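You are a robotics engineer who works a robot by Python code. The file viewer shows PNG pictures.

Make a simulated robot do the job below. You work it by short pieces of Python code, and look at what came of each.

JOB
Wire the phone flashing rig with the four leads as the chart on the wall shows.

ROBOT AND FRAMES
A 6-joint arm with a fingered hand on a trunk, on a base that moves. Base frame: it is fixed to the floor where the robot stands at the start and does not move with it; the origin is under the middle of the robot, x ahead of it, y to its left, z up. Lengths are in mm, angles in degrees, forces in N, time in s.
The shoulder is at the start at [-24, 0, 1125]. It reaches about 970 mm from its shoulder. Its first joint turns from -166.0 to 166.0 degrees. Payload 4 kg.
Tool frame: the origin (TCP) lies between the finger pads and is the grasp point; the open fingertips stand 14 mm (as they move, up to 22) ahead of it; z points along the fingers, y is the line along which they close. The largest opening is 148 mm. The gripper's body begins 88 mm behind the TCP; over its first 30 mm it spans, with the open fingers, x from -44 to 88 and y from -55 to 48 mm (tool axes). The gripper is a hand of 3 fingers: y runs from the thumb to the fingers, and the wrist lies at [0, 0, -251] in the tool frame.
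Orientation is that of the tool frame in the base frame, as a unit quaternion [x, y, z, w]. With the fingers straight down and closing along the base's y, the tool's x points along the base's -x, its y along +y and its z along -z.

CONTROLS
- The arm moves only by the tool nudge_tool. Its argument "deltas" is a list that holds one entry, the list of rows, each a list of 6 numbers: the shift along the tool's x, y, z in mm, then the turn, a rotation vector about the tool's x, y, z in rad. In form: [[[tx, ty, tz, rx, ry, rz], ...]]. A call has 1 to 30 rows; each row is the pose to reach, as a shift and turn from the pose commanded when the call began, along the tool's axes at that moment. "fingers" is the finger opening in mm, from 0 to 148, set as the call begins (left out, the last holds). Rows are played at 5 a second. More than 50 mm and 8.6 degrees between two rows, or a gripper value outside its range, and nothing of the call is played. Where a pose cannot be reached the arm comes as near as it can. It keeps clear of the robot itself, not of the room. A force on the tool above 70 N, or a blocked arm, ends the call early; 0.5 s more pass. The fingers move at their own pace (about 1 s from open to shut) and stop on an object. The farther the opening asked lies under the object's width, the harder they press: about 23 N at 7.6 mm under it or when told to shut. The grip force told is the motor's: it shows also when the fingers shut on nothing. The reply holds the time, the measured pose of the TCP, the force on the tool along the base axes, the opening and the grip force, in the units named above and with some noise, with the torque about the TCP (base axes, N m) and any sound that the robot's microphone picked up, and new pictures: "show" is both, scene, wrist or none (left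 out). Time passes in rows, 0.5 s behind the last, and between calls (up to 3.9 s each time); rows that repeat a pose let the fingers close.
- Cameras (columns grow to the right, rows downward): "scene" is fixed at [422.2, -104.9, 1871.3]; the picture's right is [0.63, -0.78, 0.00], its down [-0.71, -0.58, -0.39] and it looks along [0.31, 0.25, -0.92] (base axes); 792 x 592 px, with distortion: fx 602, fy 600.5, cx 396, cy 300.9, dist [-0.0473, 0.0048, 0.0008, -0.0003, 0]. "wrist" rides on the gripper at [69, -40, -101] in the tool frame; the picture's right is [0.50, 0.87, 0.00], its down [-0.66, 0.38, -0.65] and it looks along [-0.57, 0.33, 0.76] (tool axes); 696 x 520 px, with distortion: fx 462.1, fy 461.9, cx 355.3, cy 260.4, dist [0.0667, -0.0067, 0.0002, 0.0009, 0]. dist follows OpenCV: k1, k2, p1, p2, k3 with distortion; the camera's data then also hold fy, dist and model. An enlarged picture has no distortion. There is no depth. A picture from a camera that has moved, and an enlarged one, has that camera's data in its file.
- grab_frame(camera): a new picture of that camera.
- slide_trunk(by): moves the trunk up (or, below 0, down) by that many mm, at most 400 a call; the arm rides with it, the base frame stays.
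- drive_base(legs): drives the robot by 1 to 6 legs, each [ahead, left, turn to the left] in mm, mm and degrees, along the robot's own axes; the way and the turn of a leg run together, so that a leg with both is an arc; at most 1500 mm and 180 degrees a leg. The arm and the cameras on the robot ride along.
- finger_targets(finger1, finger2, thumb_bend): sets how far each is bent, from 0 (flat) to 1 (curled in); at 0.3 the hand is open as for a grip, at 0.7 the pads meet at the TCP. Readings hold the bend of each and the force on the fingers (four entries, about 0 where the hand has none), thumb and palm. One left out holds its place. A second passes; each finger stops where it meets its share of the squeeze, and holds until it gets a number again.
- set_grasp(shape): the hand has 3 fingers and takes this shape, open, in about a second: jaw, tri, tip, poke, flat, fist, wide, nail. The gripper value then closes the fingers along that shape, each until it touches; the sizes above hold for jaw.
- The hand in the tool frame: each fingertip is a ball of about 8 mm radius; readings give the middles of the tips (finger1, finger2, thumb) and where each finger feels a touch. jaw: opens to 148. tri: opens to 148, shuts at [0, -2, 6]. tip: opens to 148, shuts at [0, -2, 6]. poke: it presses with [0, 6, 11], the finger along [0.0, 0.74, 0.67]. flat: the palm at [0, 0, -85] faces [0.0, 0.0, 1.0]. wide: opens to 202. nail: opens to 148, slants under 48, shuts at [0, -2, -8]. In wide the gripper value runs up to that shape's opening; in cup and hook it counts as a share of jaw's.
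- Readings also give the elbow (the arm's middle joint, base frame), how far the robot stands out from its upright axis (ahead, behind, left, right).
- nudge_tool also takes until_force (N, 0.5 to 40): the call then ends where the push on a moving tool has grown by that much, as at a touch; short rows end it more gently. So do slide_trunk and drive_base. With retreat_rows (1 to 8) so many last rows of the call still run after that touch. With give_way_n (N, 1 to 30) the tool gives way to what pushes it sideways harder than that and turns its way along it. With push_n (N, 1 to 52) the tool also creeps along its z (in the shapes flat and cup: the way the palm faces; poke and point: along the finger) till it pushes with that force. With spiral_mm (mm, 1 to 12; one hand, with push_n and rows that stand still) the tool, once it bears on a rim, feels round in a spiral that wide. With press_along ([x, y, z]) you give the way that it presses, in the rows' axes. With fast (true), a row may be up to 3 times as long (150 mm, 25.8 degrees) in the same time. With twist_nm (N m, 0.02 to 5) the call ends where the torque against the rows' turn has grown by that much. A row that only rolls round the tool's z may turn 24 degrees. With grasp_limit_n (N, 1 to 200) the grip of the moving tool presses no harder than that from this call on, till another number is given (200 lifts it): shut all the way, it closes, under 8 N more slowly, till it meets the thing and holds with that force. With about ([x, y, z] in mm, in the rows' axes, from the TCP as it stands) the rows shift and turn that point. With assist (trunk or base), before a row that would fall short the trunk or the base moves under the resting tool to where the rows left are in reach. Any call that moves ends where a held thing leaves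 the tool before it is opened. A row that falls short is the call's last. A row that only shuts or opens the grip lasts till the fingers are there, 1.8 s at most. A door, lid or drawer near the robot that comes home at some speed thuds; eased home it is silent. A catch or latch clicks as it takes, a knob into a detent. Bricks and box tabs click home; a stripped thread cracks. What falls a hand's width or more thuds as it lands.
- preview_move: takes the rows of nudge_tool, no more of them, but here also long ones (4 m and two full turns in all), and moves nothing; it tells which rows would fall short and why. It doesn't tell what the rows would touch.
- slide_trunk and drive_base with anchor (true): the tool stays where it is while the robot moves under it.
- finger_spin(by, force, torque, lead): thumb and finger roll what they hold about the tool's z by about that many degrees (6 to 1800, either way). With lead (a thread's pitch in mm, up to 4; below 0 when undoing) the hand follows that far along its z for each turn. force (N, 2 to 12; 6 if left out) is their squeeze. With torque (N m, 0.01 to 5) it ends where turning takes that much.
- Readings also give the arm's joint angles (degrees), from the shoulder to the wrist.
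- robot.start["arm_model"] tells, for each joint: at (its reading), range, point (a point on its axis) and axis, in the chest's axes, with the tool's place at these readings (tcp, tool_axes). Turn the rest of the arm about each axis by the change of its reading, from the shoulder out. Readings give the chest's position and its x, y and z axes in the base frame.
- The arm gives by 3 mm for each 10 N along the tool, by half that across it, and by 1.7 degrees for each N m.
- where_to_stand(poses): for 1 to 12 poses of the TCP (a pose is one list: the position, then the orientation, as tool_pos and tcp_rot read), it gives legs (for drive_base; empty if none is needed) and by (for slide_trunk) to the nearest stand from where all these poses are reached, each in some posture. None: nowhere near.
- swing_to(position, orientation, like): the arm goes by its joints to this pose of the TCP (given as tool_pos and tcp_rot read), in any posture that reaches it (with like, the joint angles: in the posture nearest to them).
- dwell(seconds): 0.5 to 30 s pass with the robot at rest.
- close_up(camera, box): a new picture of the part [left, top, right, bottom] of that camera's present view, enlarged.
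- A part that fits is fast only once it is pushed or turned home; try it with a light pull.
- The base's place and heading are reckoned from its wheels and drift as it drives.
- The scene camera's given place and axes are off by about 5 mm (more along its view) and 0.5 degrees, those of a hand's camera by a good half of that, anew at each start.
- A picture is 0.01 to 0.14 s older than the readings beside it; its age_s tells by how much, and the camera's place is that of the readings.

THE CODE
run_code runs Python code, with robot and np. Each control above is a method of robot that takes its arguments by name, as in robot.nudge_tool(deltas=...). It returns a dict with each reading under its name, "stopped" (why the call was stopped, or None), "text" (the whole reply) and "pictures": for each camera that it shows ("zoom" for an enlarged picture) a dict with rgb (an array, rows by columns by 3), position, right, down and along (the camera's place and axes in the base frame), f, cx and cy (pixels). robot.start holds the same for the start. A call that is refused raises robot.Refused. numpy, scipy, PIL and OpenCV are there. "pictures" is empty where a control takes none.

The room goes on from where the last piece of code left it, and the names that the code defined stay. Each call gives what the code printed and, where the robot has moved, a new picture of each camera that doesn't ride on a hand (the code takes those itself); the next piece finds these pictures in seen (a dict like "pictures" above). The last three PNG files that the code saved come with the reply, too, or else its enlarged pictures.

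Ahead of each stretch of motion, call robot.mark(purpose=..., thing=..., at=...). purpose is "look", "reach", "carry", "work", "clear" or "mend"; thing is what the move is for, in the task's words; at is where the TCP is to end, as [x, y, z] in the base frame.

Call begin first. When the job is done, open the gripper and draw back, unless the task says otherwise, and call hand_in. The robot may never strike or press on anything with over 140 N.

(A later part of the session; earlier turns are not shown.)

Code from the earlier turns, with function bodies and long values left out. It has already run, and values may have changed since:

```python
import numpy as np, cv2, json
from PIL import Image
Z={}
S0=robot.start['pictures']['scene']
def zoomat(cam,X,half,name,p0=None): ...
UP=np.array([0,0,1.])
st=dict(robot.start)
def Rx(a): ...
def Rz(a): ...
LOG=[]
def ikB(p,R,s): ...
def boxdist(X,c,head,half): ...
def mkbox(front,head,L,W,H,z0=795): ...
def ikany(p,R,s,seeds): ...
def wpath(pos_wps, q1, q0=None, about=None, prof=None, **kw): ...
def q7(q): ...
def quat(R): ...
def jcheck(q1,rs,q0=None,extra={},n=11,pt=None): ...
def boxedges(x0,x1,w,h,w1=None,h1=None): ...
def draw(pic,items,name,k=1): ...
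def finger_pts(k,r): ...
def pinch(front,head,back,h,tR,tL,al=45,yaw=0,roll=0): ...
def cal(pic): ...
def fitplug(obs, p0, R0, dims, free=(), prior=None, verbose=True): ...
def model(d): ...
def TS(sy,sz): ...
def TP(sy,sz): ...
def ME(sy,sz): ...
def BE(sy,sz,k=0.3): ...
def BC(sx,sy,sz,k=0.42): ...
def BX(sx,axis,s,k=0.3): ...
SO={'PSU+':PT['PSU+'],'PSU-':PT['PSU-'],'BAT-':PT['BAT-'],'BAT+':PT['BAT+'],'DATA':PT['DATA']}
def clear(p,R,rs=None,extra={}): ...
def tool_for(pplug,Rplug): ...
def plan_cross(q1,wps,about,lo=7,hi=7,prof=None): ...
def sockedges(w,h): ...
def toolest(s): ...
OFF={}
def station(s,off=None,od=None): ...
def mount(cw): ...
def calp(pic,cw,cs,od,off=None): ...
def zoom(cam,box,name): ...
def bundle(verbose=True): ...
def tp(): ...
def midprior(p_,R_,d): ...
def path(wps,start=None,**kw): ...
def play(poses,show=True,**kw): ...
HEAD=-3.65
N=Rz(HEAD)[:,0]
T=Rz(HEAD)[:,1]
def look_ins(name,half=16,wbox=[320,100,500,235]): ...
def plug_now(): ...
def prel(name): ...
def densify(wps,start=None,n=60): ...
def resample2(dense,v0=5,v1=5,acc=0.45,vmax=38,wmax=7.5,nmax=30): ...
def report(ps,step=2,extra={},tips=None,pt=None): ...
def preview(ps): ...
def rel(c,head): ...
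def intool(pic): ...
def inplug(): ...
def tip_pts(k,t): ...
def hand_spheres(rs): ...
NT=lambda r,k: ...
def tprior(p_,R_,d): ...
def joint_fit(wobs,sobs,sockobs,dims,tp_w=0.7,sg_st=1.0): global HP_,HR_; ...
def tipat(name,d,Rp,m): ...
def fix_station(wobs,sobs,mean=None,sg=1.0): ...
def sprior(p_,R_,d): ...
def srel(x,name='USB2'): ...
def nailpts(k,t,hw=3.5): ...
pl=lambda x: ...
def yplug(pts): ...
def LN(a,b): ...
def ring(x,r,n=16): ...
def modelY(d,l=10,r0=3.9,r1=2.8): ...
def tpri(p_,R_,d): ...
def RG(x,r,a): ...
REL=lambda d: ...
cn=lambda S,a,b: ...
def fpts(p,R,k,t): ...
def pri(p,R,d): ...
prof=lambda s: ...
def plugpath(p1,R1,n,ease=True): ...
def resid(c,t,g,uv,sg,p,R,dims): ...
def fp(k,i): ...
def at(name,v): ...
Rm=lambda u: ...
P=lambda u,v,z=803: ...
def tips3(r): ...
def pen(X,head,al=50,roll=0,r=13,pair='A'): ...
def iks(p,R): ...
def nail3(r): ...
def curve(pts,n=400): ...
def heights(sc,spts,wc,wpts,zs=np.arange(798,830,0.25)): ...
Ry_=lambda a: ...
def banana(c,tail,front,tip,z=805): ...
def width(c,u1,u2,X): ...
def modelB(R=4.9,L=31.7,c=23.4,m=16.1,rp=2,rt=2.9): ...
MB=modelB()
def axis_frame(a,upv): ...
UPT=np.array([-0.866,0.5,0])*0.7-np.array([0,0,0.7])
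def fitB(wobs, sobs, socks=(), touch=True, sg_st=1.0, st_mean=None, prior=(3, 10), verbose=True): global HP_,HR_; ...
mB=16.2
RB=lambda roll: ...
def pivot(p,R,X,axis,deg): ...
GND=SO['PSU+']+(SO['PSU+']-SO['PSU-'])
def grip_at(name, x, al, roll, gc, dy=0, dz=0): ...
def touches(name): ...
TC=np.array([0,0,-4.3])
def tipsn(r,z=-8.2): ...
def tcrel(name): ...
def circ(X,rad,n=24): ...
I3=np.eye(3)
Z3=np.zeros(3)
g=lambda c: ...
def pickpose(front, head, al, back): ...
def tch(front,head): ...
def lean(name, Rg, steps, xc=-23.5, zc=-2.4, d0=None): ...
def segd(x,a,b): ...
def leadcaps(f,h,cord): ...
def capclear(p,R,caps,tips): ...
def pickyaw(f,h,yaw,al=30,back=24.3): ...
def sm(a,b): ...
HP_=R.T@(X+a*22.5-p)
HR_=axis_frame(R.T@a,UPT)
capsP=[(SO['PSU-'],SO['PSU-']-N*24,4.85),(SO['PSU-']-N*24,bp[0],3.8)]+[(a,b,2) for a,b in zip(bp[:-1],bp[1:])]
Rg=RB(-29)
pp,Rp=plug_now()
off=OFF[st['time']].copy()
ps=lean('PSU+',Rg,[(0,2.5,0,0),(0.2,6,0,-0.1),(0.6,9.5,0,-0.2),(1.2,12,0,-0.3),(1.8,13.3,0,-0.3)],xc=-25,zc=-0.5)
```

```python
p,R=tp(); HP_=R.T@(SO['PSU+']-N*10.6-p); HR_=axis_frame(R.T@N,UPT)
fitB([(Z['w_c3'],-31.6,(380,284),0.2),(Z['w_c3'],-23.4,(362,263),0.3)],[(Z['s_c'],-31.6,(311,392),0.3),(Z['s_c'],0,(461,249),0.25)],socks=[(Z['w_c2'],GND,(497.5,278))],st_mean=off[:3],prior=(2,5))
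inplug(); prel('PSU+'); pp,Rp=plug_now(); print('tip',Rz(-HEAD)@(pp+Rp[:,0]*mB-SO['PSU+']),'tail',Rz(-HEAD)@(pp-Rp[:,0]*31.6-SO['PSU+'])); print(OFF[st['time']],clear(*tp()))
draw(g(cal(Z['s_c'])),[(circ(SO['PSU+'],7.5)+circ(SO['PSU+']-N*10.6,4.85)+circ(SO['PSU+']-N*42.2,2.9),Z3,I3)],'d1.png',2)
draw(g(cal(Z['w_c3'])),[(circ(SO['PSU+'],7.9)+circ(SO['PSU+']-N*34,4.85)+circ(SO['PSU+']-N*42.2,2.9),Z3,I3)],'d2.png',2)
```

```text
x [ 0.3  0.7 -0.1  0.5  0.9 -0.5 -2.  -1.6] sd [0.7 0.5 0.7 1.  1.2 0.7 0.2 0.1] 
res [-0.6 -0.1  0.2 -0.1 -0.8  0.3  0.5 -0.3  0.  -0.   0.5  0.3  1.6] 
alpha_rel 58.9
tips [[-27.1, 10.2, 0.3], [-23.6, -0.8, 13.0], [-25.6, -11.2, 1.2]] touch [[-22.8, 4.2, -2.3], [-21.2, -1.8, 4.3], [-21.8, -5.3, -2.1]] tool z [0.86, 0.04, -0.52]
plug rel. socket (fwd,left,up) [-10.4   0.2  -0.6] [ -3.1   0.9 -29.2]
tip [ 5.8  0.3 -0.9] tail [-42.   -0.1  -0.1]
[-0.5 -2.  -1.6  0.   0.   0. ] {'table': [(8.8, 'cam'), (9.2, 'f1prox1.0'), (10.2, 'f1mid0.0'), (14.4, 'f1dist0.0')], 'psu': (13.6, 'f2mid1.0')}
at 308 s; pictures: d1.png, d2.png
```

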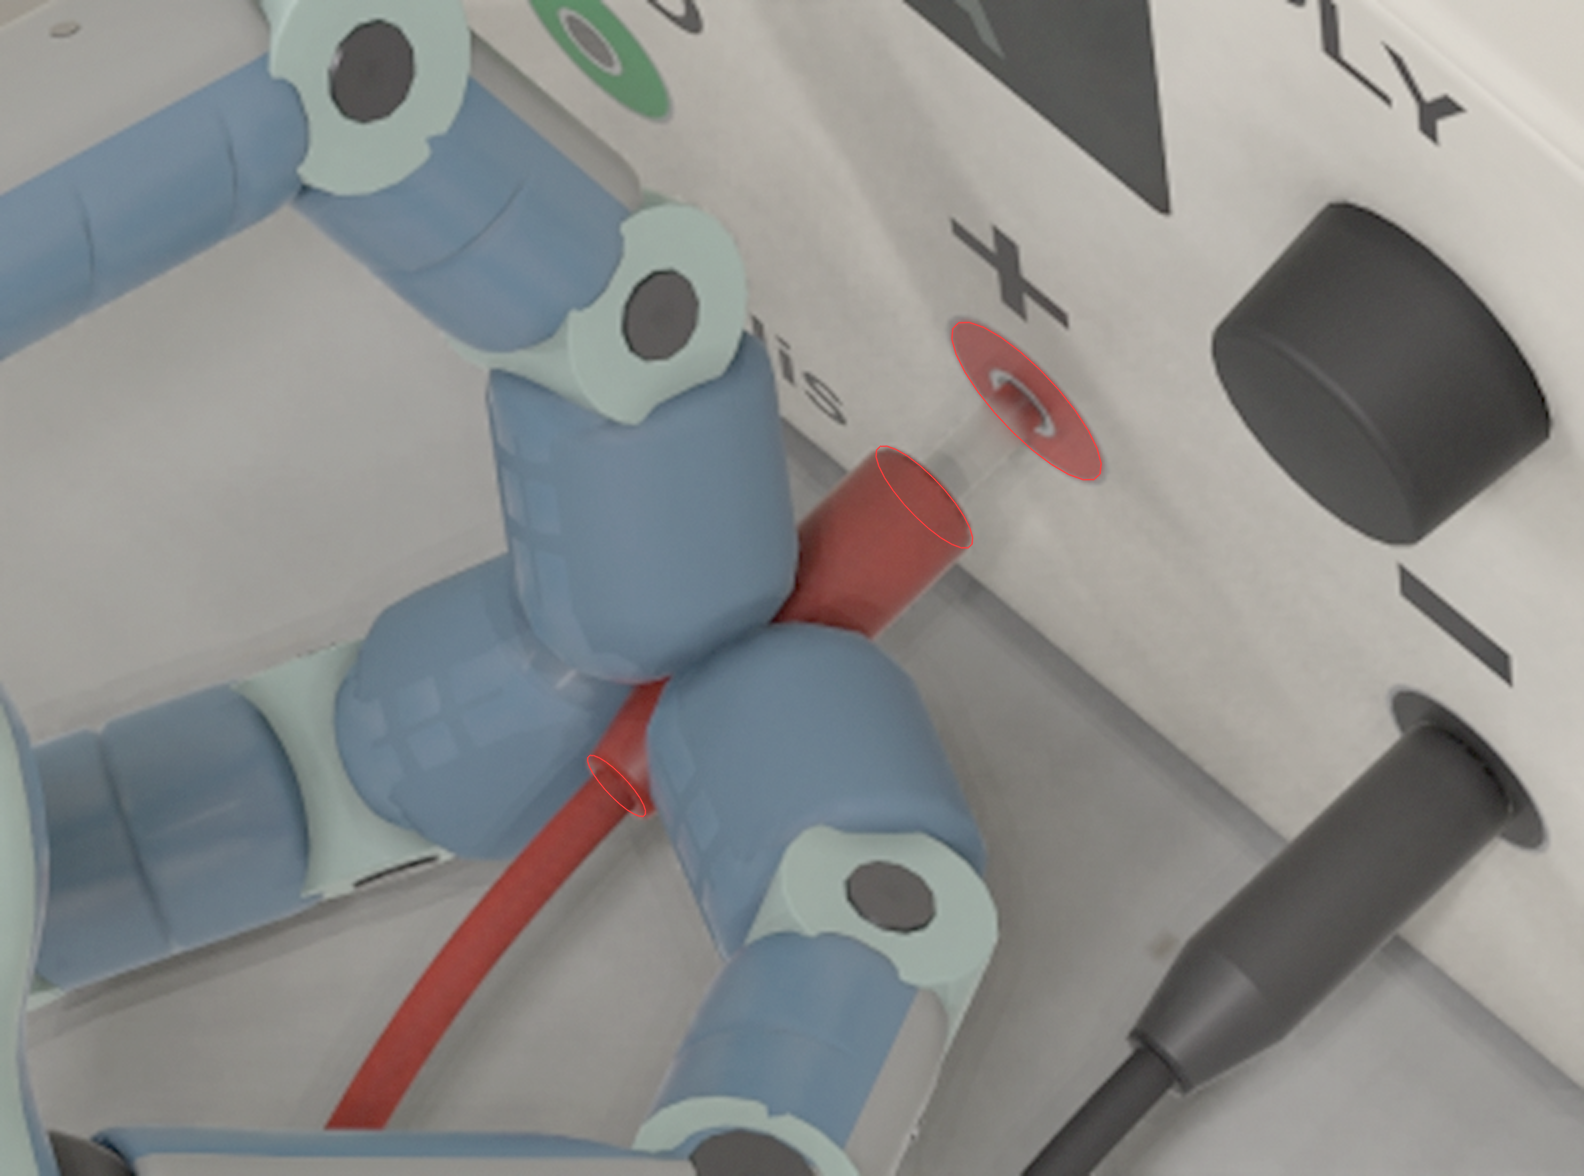

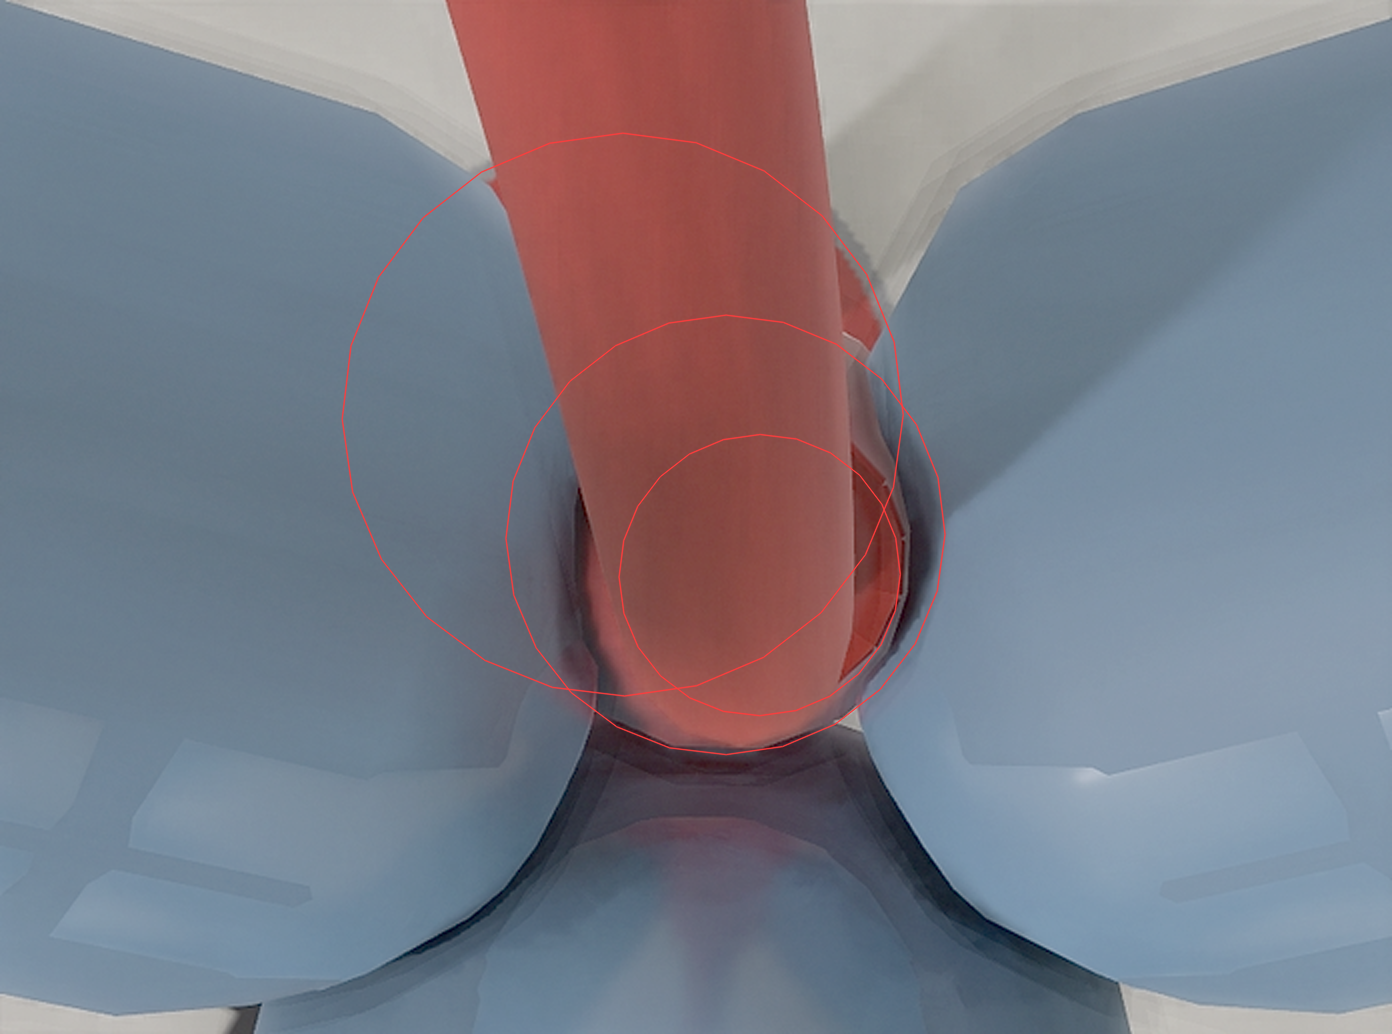

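```python
off=OFF[st['time']].copy()
p,R=tp()
ps=[(p+N*d+UP*0.1,R) for d in (1.5,3.5,5.5,7.5,9.5,11.5,13)]
r=play(ps,until_force=12); OFF[st['time']]=off
prel('PSU+'); tcrel('PSU+'); print(clear(*tp()))
zw=zoom('wrist',[301,185,417,272],'w_c3')
zb=zoomat('scene',SO['PSU+']-N*22,22,'s_c',cal(S0))
```

```text
t 309.8 pos [786.5, 300.9, 842.9] F [-10.7, 0.4, -0.2] M [-0.03, 0.03, -0.06] stopped None
  q [-36.2, 64.5, 0.0, 71.5, -101.1, 49.1, 40.6] bend [0.73, 0.77, 0.61] tips [[10.1, 5.6, -9.0], [-4.0, 1.8, -12.8], [-0.3, -11.8, -7.8]] ff [12.6, 6.1, 0.0, 0.0, 13.1, 0.0] w 7.7
   {'touch': [[10.0, 0.4, -5.9], [1.1, -1.4, -6.4], [3.9, -7.8, -4.1]], "joints allow a turn about the tool's z of": [130.0, -210.0]}
plug rel. socket (fwd,left,up) [-0.3 -0.3 -1.8] [ -3.2   0.9 -29.3]
TC [-20.4   1.1   2.3] F [-10.7  -0.3  -0.2] touch [[-26.6, 2.2, -5.6], [-23.0, 0.2, 2.5], [-23.8, -6.4, -0.6]]
{'table': [(7.7, 'cam'), (7.8, 'f1prox1.0'), (8.8, 'f1mid0.0'), (13.9, 'f1dist0.0')], 'psu': (4.0, 'f2mid1.0')}
at 310 s; pictures: scene, w_c3.png, s_c.png
```

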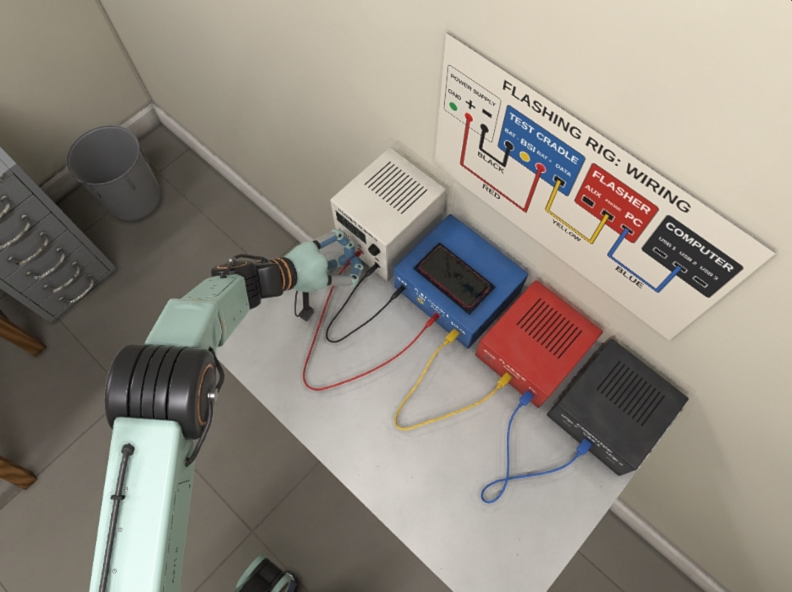

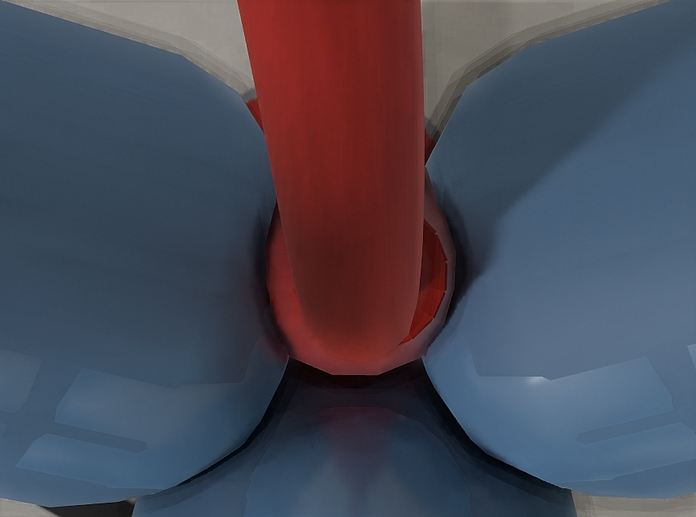

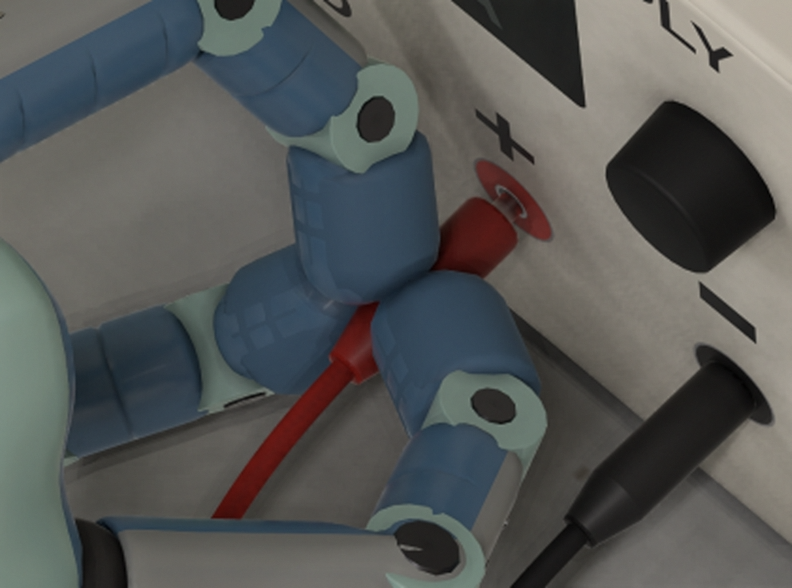

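```python
p,R=tp()
r=play([(p-N*3,R),(p-N*5.8,R)]); OFF[st['time']]=off; tcrel('PSU+')
p,R=tp(); c=Rz(-HEAD)@(p+R@TC-SO['PSU+']); d=np.array([-29.3,0,-1.2])-c; print(d,clear(p,R))
ps=[(p+Rz(HEAD)@(d*np.array(k)),R) for k in ([0.95,0,-0.2],[1.1,0.2,-0.1],[1.05,0.7,0.55],[1,1,1])]
print(clear(*ps[0],tipsn(16)),clear(*ps[-1],tipsn(16)),capclear(*ps[-1],capsP,tipsn(16)))
r=play(ps,fingers=15); OFF[st['time']]=off; tcrel('PSU+')
zw=zoom('wrist',[265,160,455,302],'w_c')
zb=zoomat('scene',SO['PSU+']-N*22,22,'s_c',cal(S0))
draw(g(cal(Z['w_c'])),[(circ(SO['PSU+'],7.9)+circ(SO['PSU+']-N*27.5,4.85)+circ(SO['PSU+']-N*35.7,2.9),Z3,I3)],'d1.png',2)
```

```text
t 310.7 pos [784.7, 301.7, 844.2] F [-1.4, -0.5, 0.6] M [0.02, 0.01, -0.01] stopped None
  q [-36.3, 64.1, 0.0, 72.3, -101.5, 49.3, 41.3] bend [0.73, 0.77, 0.61] tips [[11.2, 6.6, -8.6], [-4.5, 3.1, -11.6], [-0.3, -11.8, -7.8]] ff [9.3, 1.8, 0.0, 0.0, 8.6, 0.0] w 6.8
   {'touch': [[8.7, 1.1, -5.2], [-0.4, -1.1, -5.0], [3.8, -6.5, -3.9]], "joints allow a turn about the tool's z of": [130.0, -210.0]}
TC [-22.3   1.6   3.5] F [-1.4 -0.6  0.6] touch [[-27.1, 3.2, -3.8], [-22.9, 0.6, 4.3], [-25.1, -4.7, 0.4]]
[-7.  -1.6 -4.7] {'table': [(8.8, 'cam'), (8.8, 'f1prox1.0'), (9.8, 'f1mid0.0'), (14.3, 'f1dist0.0')], 'psu': (5.4, 'f2mid1.0')}
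{'table': [(9.0, 'f1prox1.0'), (9.7, 'cam'), (10.0, 'f1mid0.0'), (13.3, 'f1dist0.0')], 'psu': (8.0, 'f2mid1.0')} {'table': [(3.4, 'f1prox1.0'), (4.1, 'cam'), (4.4, 'f1mid0.0'), (7.7, 'f1dist0.0')], 'psu': (8.4, 'f2mid1.0')} (3.5, 'thmid1.0', 2)
t 311.9 pos [777.7, 300.2, 839.0] F [-0.2, 0.9, -0.4] M [0.0, -0.01, 0.0] stopped None
  q [-36.6, 64.1, 0.0, 73.7, -102.4, 49.8, 42.9] bend [0.71, 0.72, 0.59] tips [[14.0, 8.1, -7.5], [-12.8, 6.8, -9.1], [0.0, -15.2, -7.6]] ff [0.0, 0.0, 0.0, 0.0, 0.0, 0.0] w 14.2
   {"joints allow a turn about the tool's z of": [130.0, -210.0]}
TC [-29.3  -0.1  -1.9] F [-0.3  0.9 -0.4] touch []
at 312 s; pictures: scene, w_c.png, s_c.png, d1.png
```

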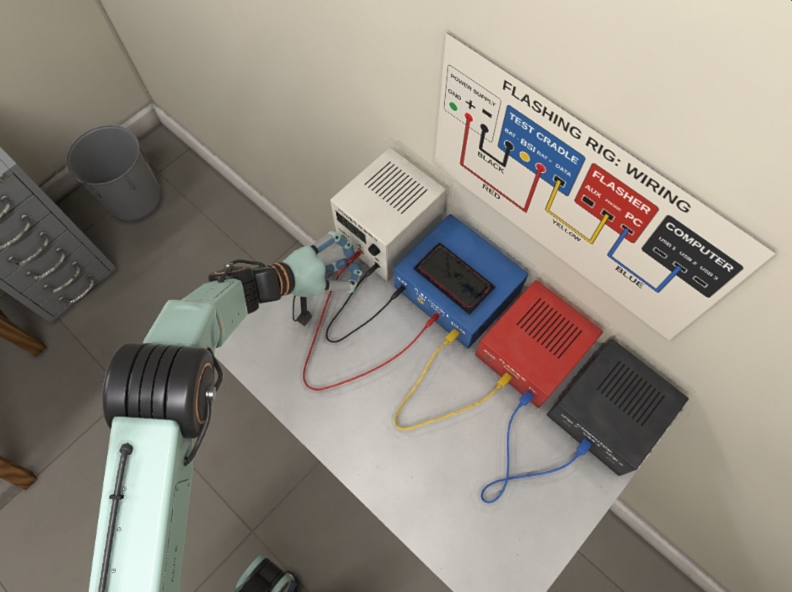

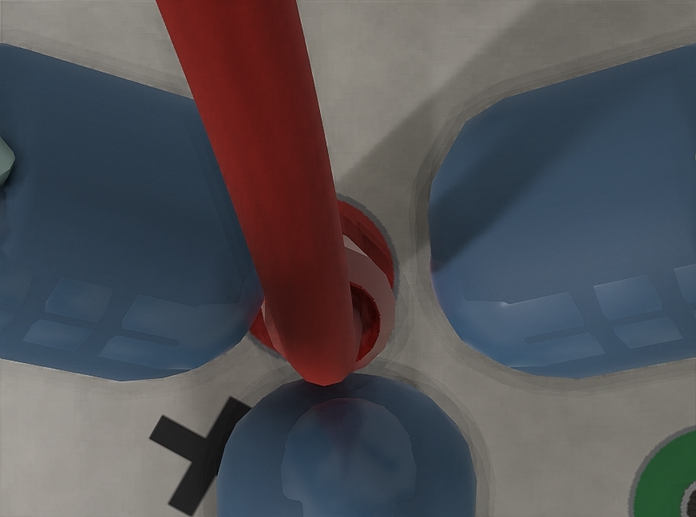

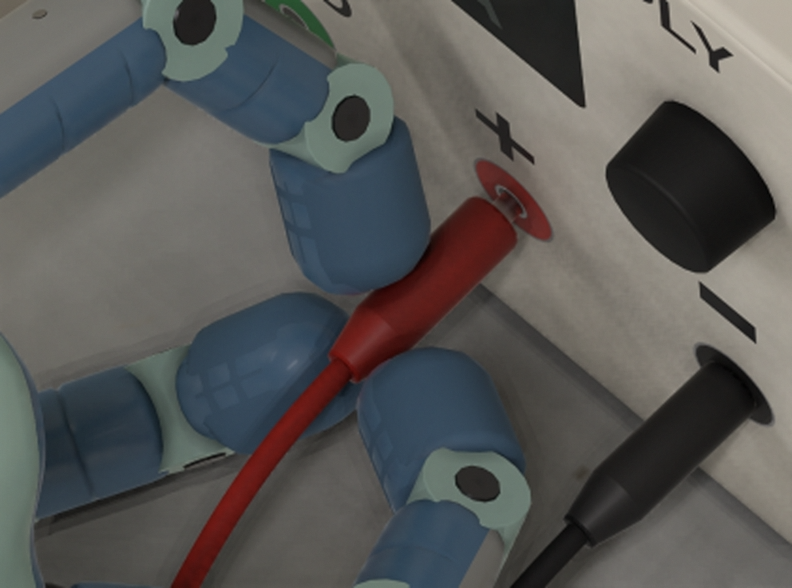

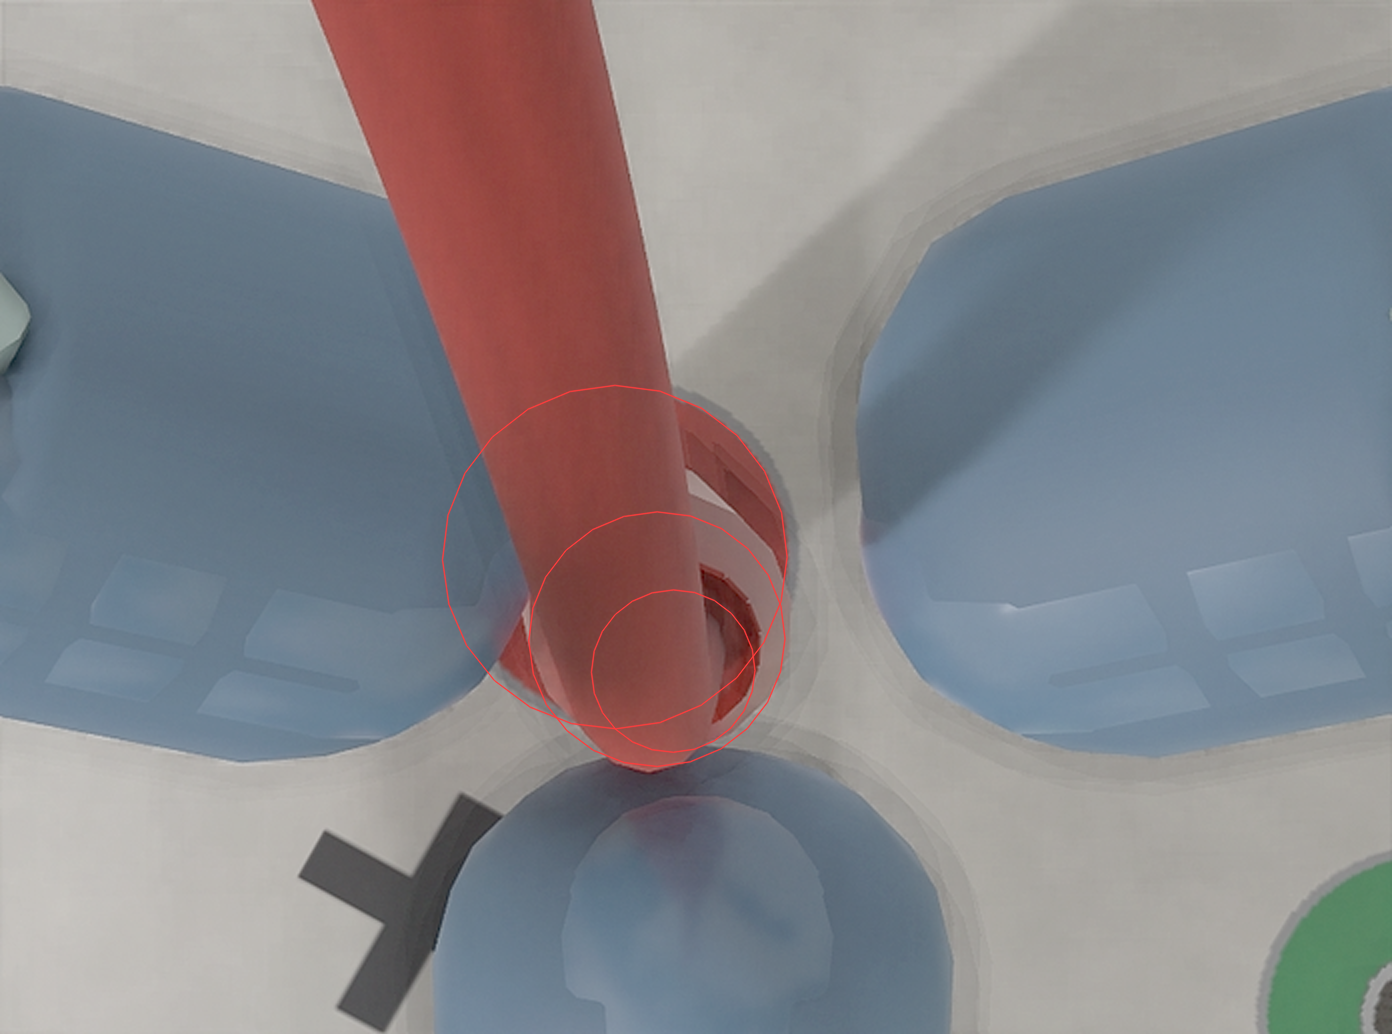

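```python
p,R=tp()
p1=p+Rg@np.array([0.3,-0.6,0.7])
r=play([(p1,R)]*3,fingers=2,grasp_limit_n=10); OFF[st['time']]=off; tcrel('PSU+')
zw=zoom('wrist',[265,160,455,302],'w_c')
zb=zoomat('scene',SO['PSU+']-N*22,22,'s_c',cal(S0))
draw(g(cal(Z['s_c'])),[(circ(SO['PSU+'],7.5)+circ(SO['PSU+']-N*4.1,4.85)+circ(SO['PSU+']-N*35.7,2.9),Z3,I3)],'d1.png',1)
```

```text
t 312.9 pos [779.8, 299.1, 841.3] F [-0.5, 2.2, -0.3] M [0.0, -0.07, 0.01] stopped None
  q [-36.6, 63.9, 0.0, 73.8, -102.5, 49.8, 43.0] bend [0.74, 0.73, 0.61] tips [[8.9, 5.5, -7.2], [-10.6, 5.8, -8.2], [-0.1, -11.0, -7.8]] ff [5.5, 6.9, 0.1, 0.0, 4.7, 0.0] w 6.8
   {'mean force': [0.06, 1.51, 0.48], 'touch': [[4.7, 0.6, -7.1], [-6.0, 1.9, -1.4], [1.6, -5.9, -7.4]], "joints allow a turn about the tool's z of": [130.0, -210.0]}
TC [-27.7  -0.6   0.4] F [-0.6  2.2 -0.3] touch [[-32.2, 0.8, -2.4], [-21.9, 0.4, 4.1], [-32.3, -5.6, 0.9]]
at 313 s; pictures: scene, w_c.png, s_c.png, d1.png
```

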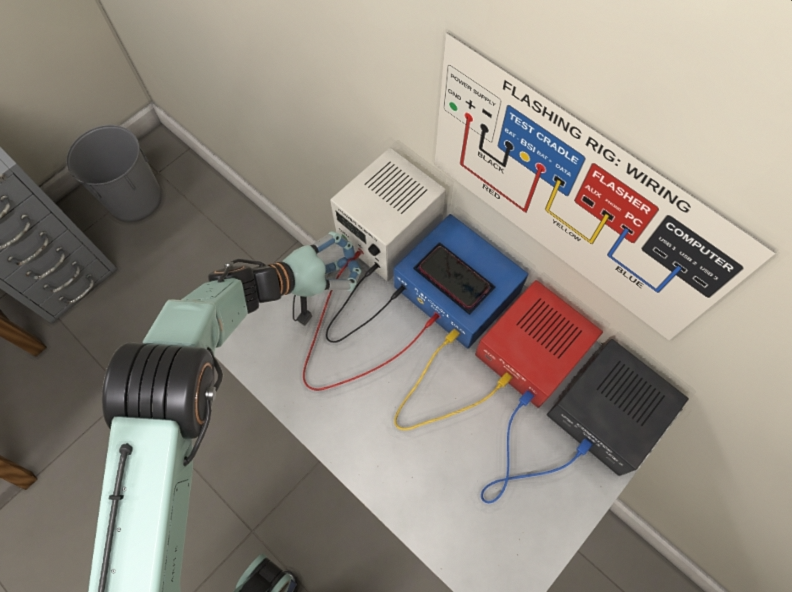

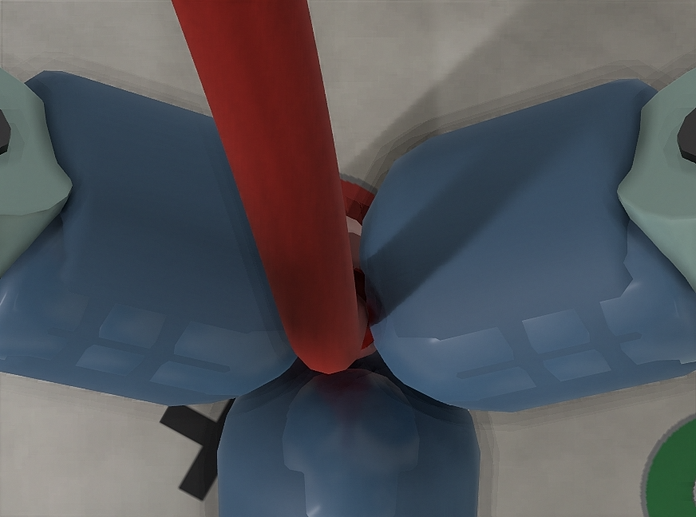

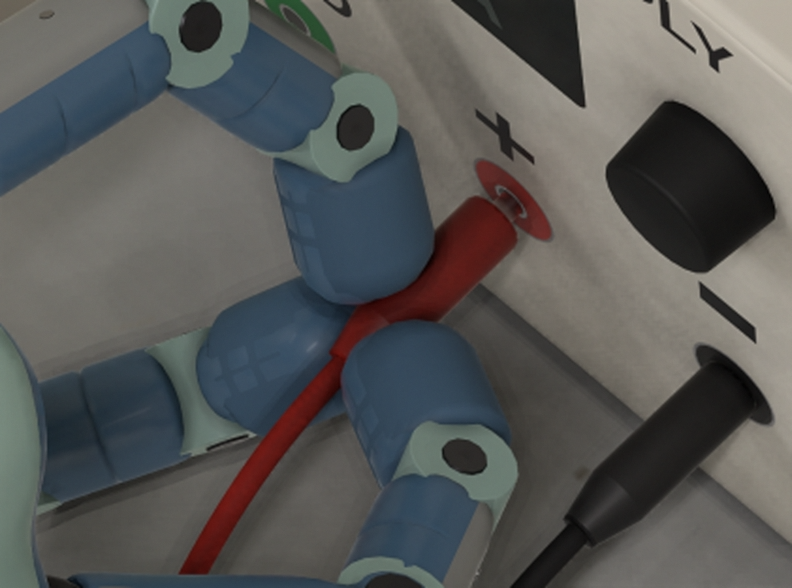

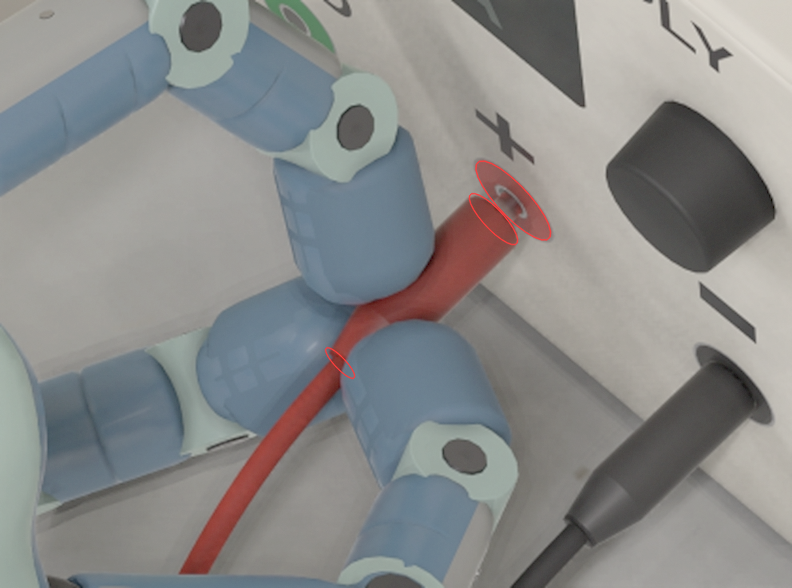

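```python
p,R=tp()
p1=p+T*1.1+UP*0.2
ps=[(p1+N*d,R) for d in (0.7,2.7,4.7,6.7,8.7,10.3,11.5)]
r=play(ps,fingers=2,grasp_limit_n=12,until_force=16); OFF[st['time']]=off; tcrel('PSU+'); print(clear(*tp()))
zb=zoomat('scene',SO['PSU+']-N*22,22,'s_c',cal(S0))
```

```text
t 314.6 pos [784.4, 300.3, 841.7] F [-12.9, -0.2, 3.0] M [0.02, -0.08, 0.02] stopped None
  q [-36.3, 64.8, 0.0, 71.8, -101.5, 49.4, 41.3] bend [0.74, 0.74, 0.62] tips [[9.6, 4.7, -8.5], [-9.1, 4.5, -10.1], [-0.2, -10.9, -8.3]] ff [11.5, 13.2, 0.0, 0.0, 14.3, 0.1] w 7.3
   {'touch': [[6.0, 0.4, -7.4], [-5.4, 0.5, -2.1], [1.1, -6.3, -6.3]], "joints allow a turn about the tool's z of": [130.0, -210.0], 'heard': 'snap'}
TC [-23.    0.2   0.2] F [-12.9  -1.    3. ] touch [[-28.4, 1.5, -3.6], [-18.4, 0.0, 3.8], [-26.5, -5.5, 0.6]]
{'table': [(5.5, 'cam'), (6.0, 'f1prox1.0'), (7.0, 'f1mid0.0'), (12.1, 'f1dist0.0')], 'psu': (4.3, 'f2mid1.0')}
at 315 s; pictures: scene, s_c.png
```

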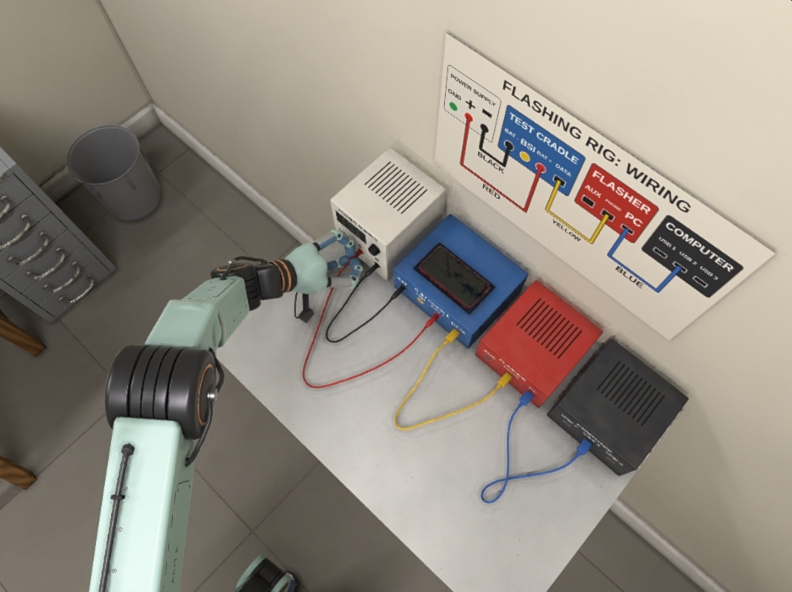

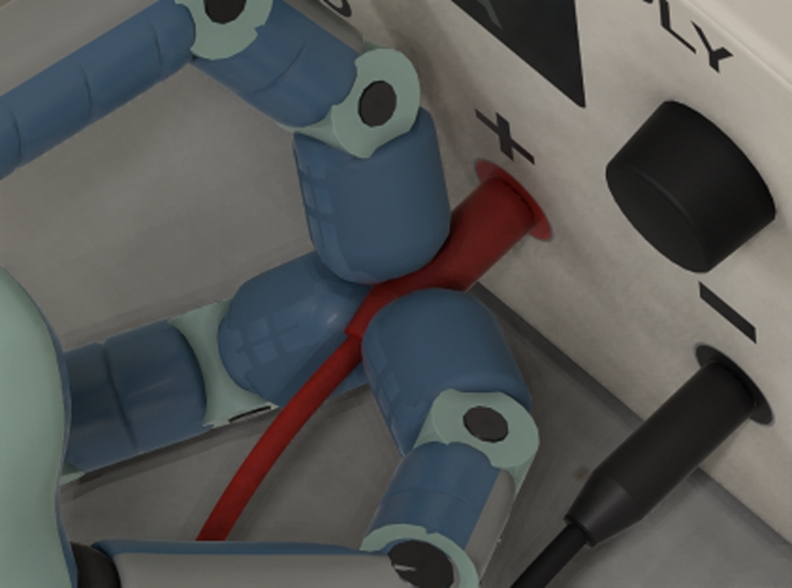

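```python
p,R=tp()
ps=[(p-N*3.5,R),(p-N*7.5,R)]+[(p-N*10.0,R)]*3
r=play(ps); OFF[st['time']]=off; tcrel('PSU+'); print(clear(*tp()))
zb=zoomat('scene',SO['PSU+']-N*22,22,'s_c',cal(S0))
p,R=tp(); U=Rz(HEAD)@Rx(-29)@UP
wps=[(p-N*10+U*4,R),(p-N*27+U*22,R),(p-N*70+UP*75+T*25,R),(p-N*125+UP*140+T*35,R)]
psr=resample2(densify(wps),v0=7,v1=8)
report(psr,1,tips=tipsn(20)); print([capclear(a,B,capsP,tipsn(20))[0] for a,B in psr]); preview(psr)
```

```text
t 315.7 pos [781.9, 299.8, 841.4] F [4.1, 1.2, 3.0] M [0.0, -0.06, -0.02] stopped None
  q [-36.5, 64.2, 0.0, 73.0, -102.2, 49.7, 42.4] bend [0.73, 0.74, 0.62] tips [[8.6, 5.9, -8.2], [-8.6, 5.8, -8.9], [0.1, -11.1, -8.0]] ff [7.3, 11.3, 0.1, 0.0, 8.1, 0.1] w 5.6
   {'mean force': [3.39, 1.05, 2.97], 'touch': [[5.1, 1.0, -6.6], [-5.1, 1.5, -1.8], [1.6, -5.4, -4.4]], "joints allow a turn about the tool's z of": [130.0, -210.0]}
TC [-25.5  -0.2   0.3] F [4.  1.5 3. ] touch [[-29.7, 1.5, -3.2], [-20.6, 0.5, 3.4], [-27.4, -5.4, -0.7]]
{'table': [(5.3, 'cam'), (6.6, 'f1prox1.0'), (7.6, 'f1mid0.0'), (12.8, 'f1dist0.0')], 'psu': (6.6, 'f2mid1.0')}
0 [773. 300. 842.] [ -37.   63.   75. -103.   50.   44.] 0 (6.0, 'f1prox1.0') {'psu': (11.3, 'f2mid1.0')}
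1 [763. 305. 850.] [ -38.   62.   77. -102.   51.   44.] 0 (13.2, 'f1prox1.0') {'psu': (21.4, 'f2mid1.0')}
2 [751. 312. 864.] [ -39.   60.   79. -101.   52.   44.] 0 (27.4, 'f1prox1.0') {}
3 [732. 320. 888.] [ -41.   56.   83. -100.   53.   44.] 0 (51.7, 'f1prox1.0') {}
4 [711. 328. 917.] [-44.  52.  87. -98.  55.  43.] 0 (80.7, 'f1prox1.0') {}
5 [690. 334. 943.] [-46.  48.  91. -96.  56.  43.] 0 (107.1, 'f1prox1.0') {}
6 [675. 337. 961.] [-47.  45.  93. -94.  57.  42.] 0 (124.8, 'f1prox1.0') {}
7 [665. 339. 972.] [-48.  43.  94. -93.  58.  42.] 0 (136.1, 'f1prox1.0') {}
8 [659. 341. 980.] [-49.  42.  95. -92.  58.  41.] 0 (143.5, 'f1prox1.0') {}
[7.2, 17.8, 36.5, 67.0, 101.8, 134.1, 156.0, 170.0, 178.5]
9 every row is in reach
at 316 s; pictures: scene, s_c.png
```

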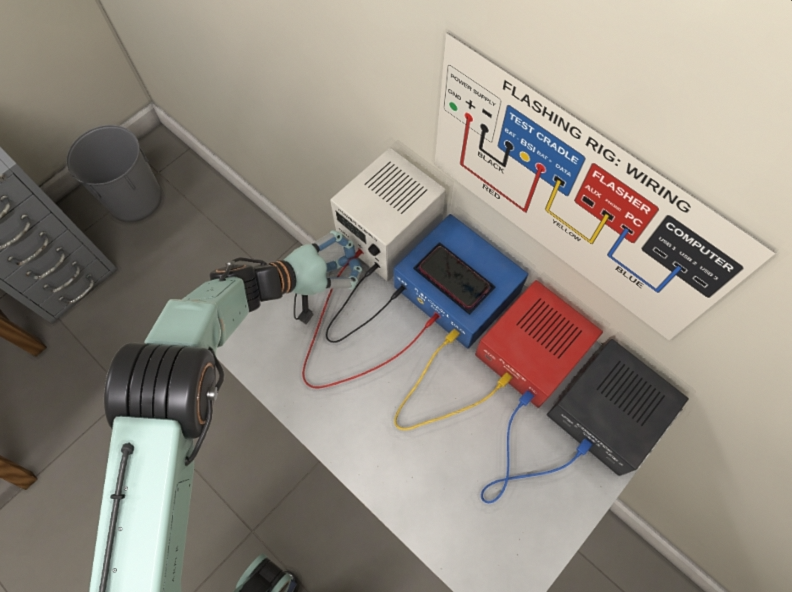

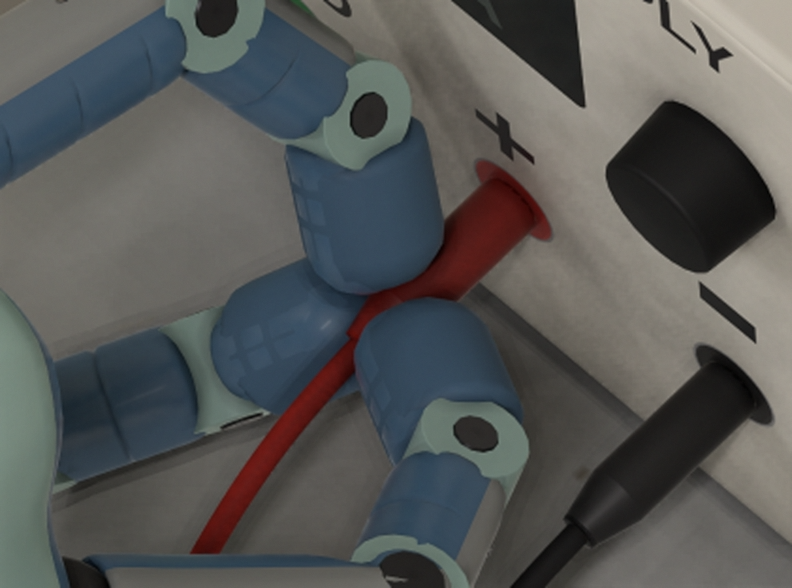

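```python
robot.mark(purpose='clear',thing='red plug in PSU +',at=psr[-1][0].round(0).tolist())
p,R=tp()
r=play([(p-N*0.5,R)]+psr[:5],fingers=20)
r=play(psr[5:],fingers=90)
za=zoomat('scene',(SO['PSU+']+SO['BAT+'])/2-N*10+UP*15,62,'f1',cal(S0))
zb=zoomat('scene',(SO['DATA']+SO['USB2'])/2-N*10+UP*15,85,'f2',cal(S0))
zc=zoom('scene',[420,20,790,345],'f3')
```

```text
t 318.9 pos [709.7, 330.2, 917.9] F [-0.3, -0.1, -0.8] M [-0.02, 0.0, -0.03] stopped None
  q [-43.7, 51.8, 0.0, 86.9, -97.3, 54.5, 43.1] bend [0.7, 0.7, 0.58] tips [[15.8, 8.6, -8.2], [-16.1, 8.7, -7.7], [0.3, -17.9, -8.1]] ff [0.0, 0.1, 0.0, 0.0, 0.1, 0.0] w 20.8
   {"joints allow a turn about the tool's z of": [130.0, -210.0]}
t 320.1 pos [660.0, 340.1, 979.8] F [-0.6, -0.3, -0.6] M [0.01, 0.03, 0.02] stopped None
  q [-48.7, 42.2, 0.0, 95.2, -92.4, 57.8, 41.2] bend [0.46, 0.46, 0.46] tips [[47.3, 26.0, 5.1], [-46.3, 26.2, 6.2], [0.8, -52.4, 5.5]] ff [0.0, 0.0, 0.0, 0.0, 0.1, 0.0] w 89.0
   {"joints allow a turn about the tool's z of": [130.0, -210.0]}
at 320 s; pictures: scene, f1.png, f2.png, f3.png
```

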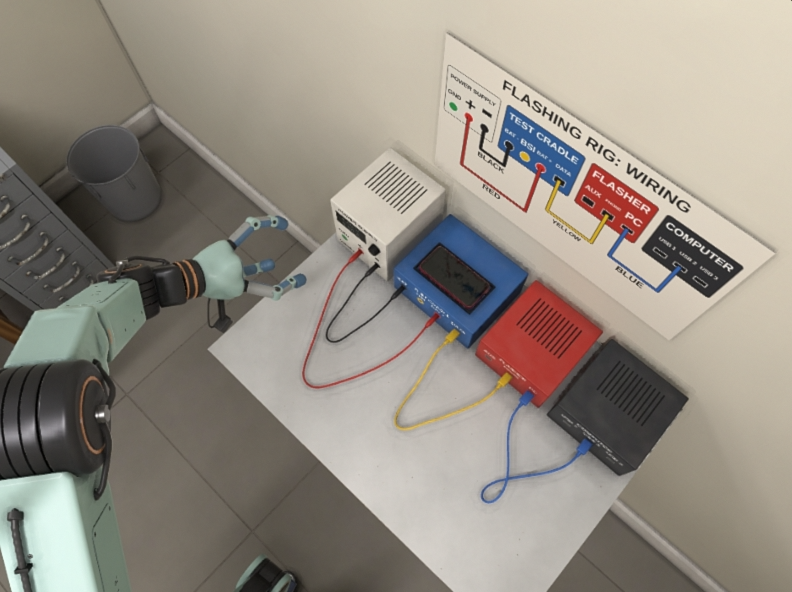

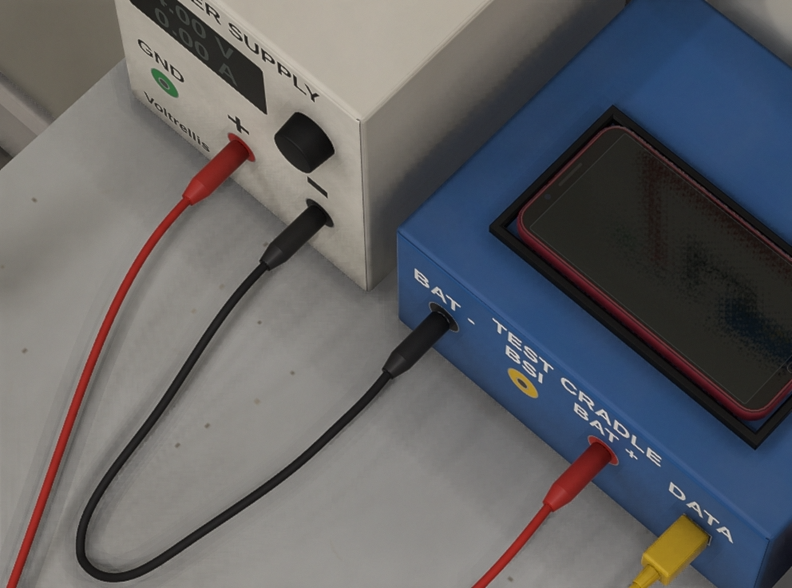

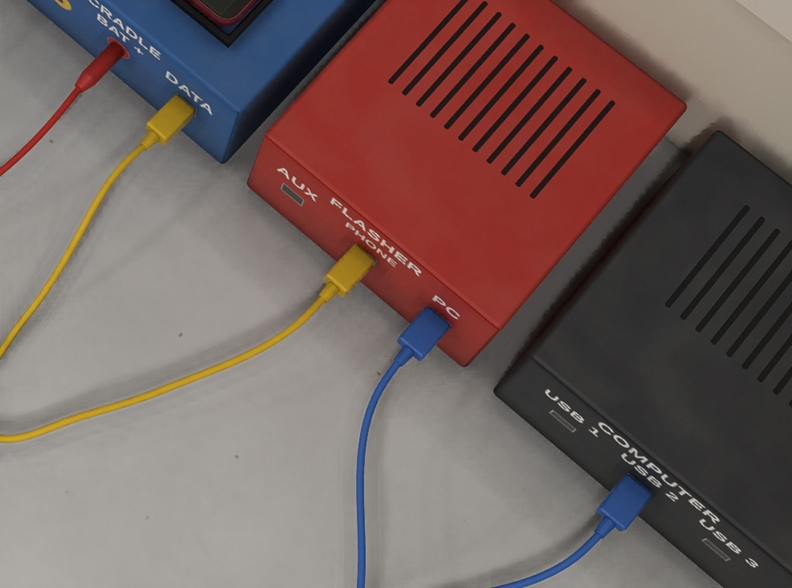

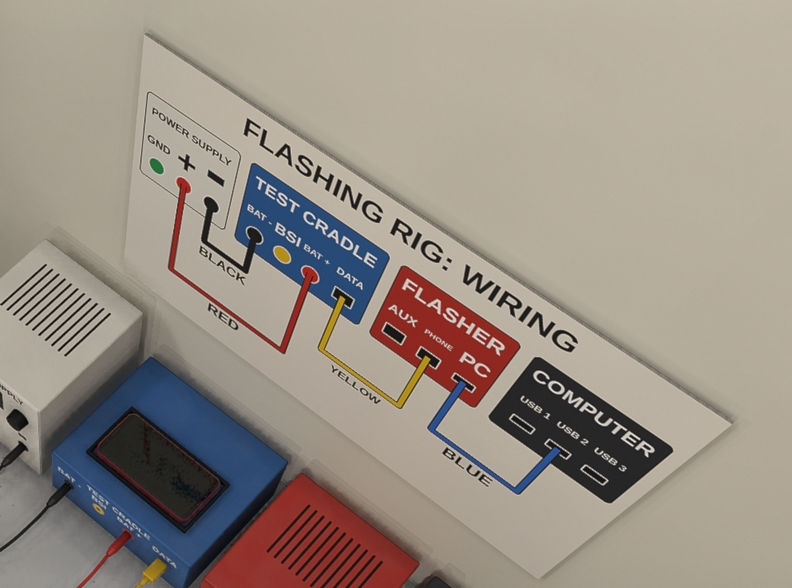

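```python
tiles=[]
for k in ['PSU+','PSU-','BAT-','BAT+','DATA','PHONE','PC','USB2']:
    z_=zoomat('scene',SO[k]-N*12,14,'tmp',cal(S0)); im=cv2.resize(g(z_)['rgb'],(528,392),interpolation=cv2.INTER_AREA).copy()
    cv2.putText(im,k,(8,28),cv2.FONT_HERSHEY_SIMPLEX,0.9,(255,255,255),2); tiles.append(im)
Image.fromarray(np.vstack([np.hstack(tiles[:2]),np.hstack(tiles[2:4])])).save('g1.png')
Image.fromarray(np.vstack([np.hstack(tiles[4:6]),np.hstack(tiles[6:])])).save('g2.png')
print([(s['time'],s.get('heard')) for s in LOG if s.get('heard')])
```

```text
[(32.4, 'snap'), (91.8, 'snap'), (115.3, 'snap'), (157.6, 'snap'), (225.2, 'snap'), (261.7, 'snap'), (287.9, 'snap'), (314.6, 'snap')]
at 320 s; pictures: tmp.png, g1.png, g2.png
```

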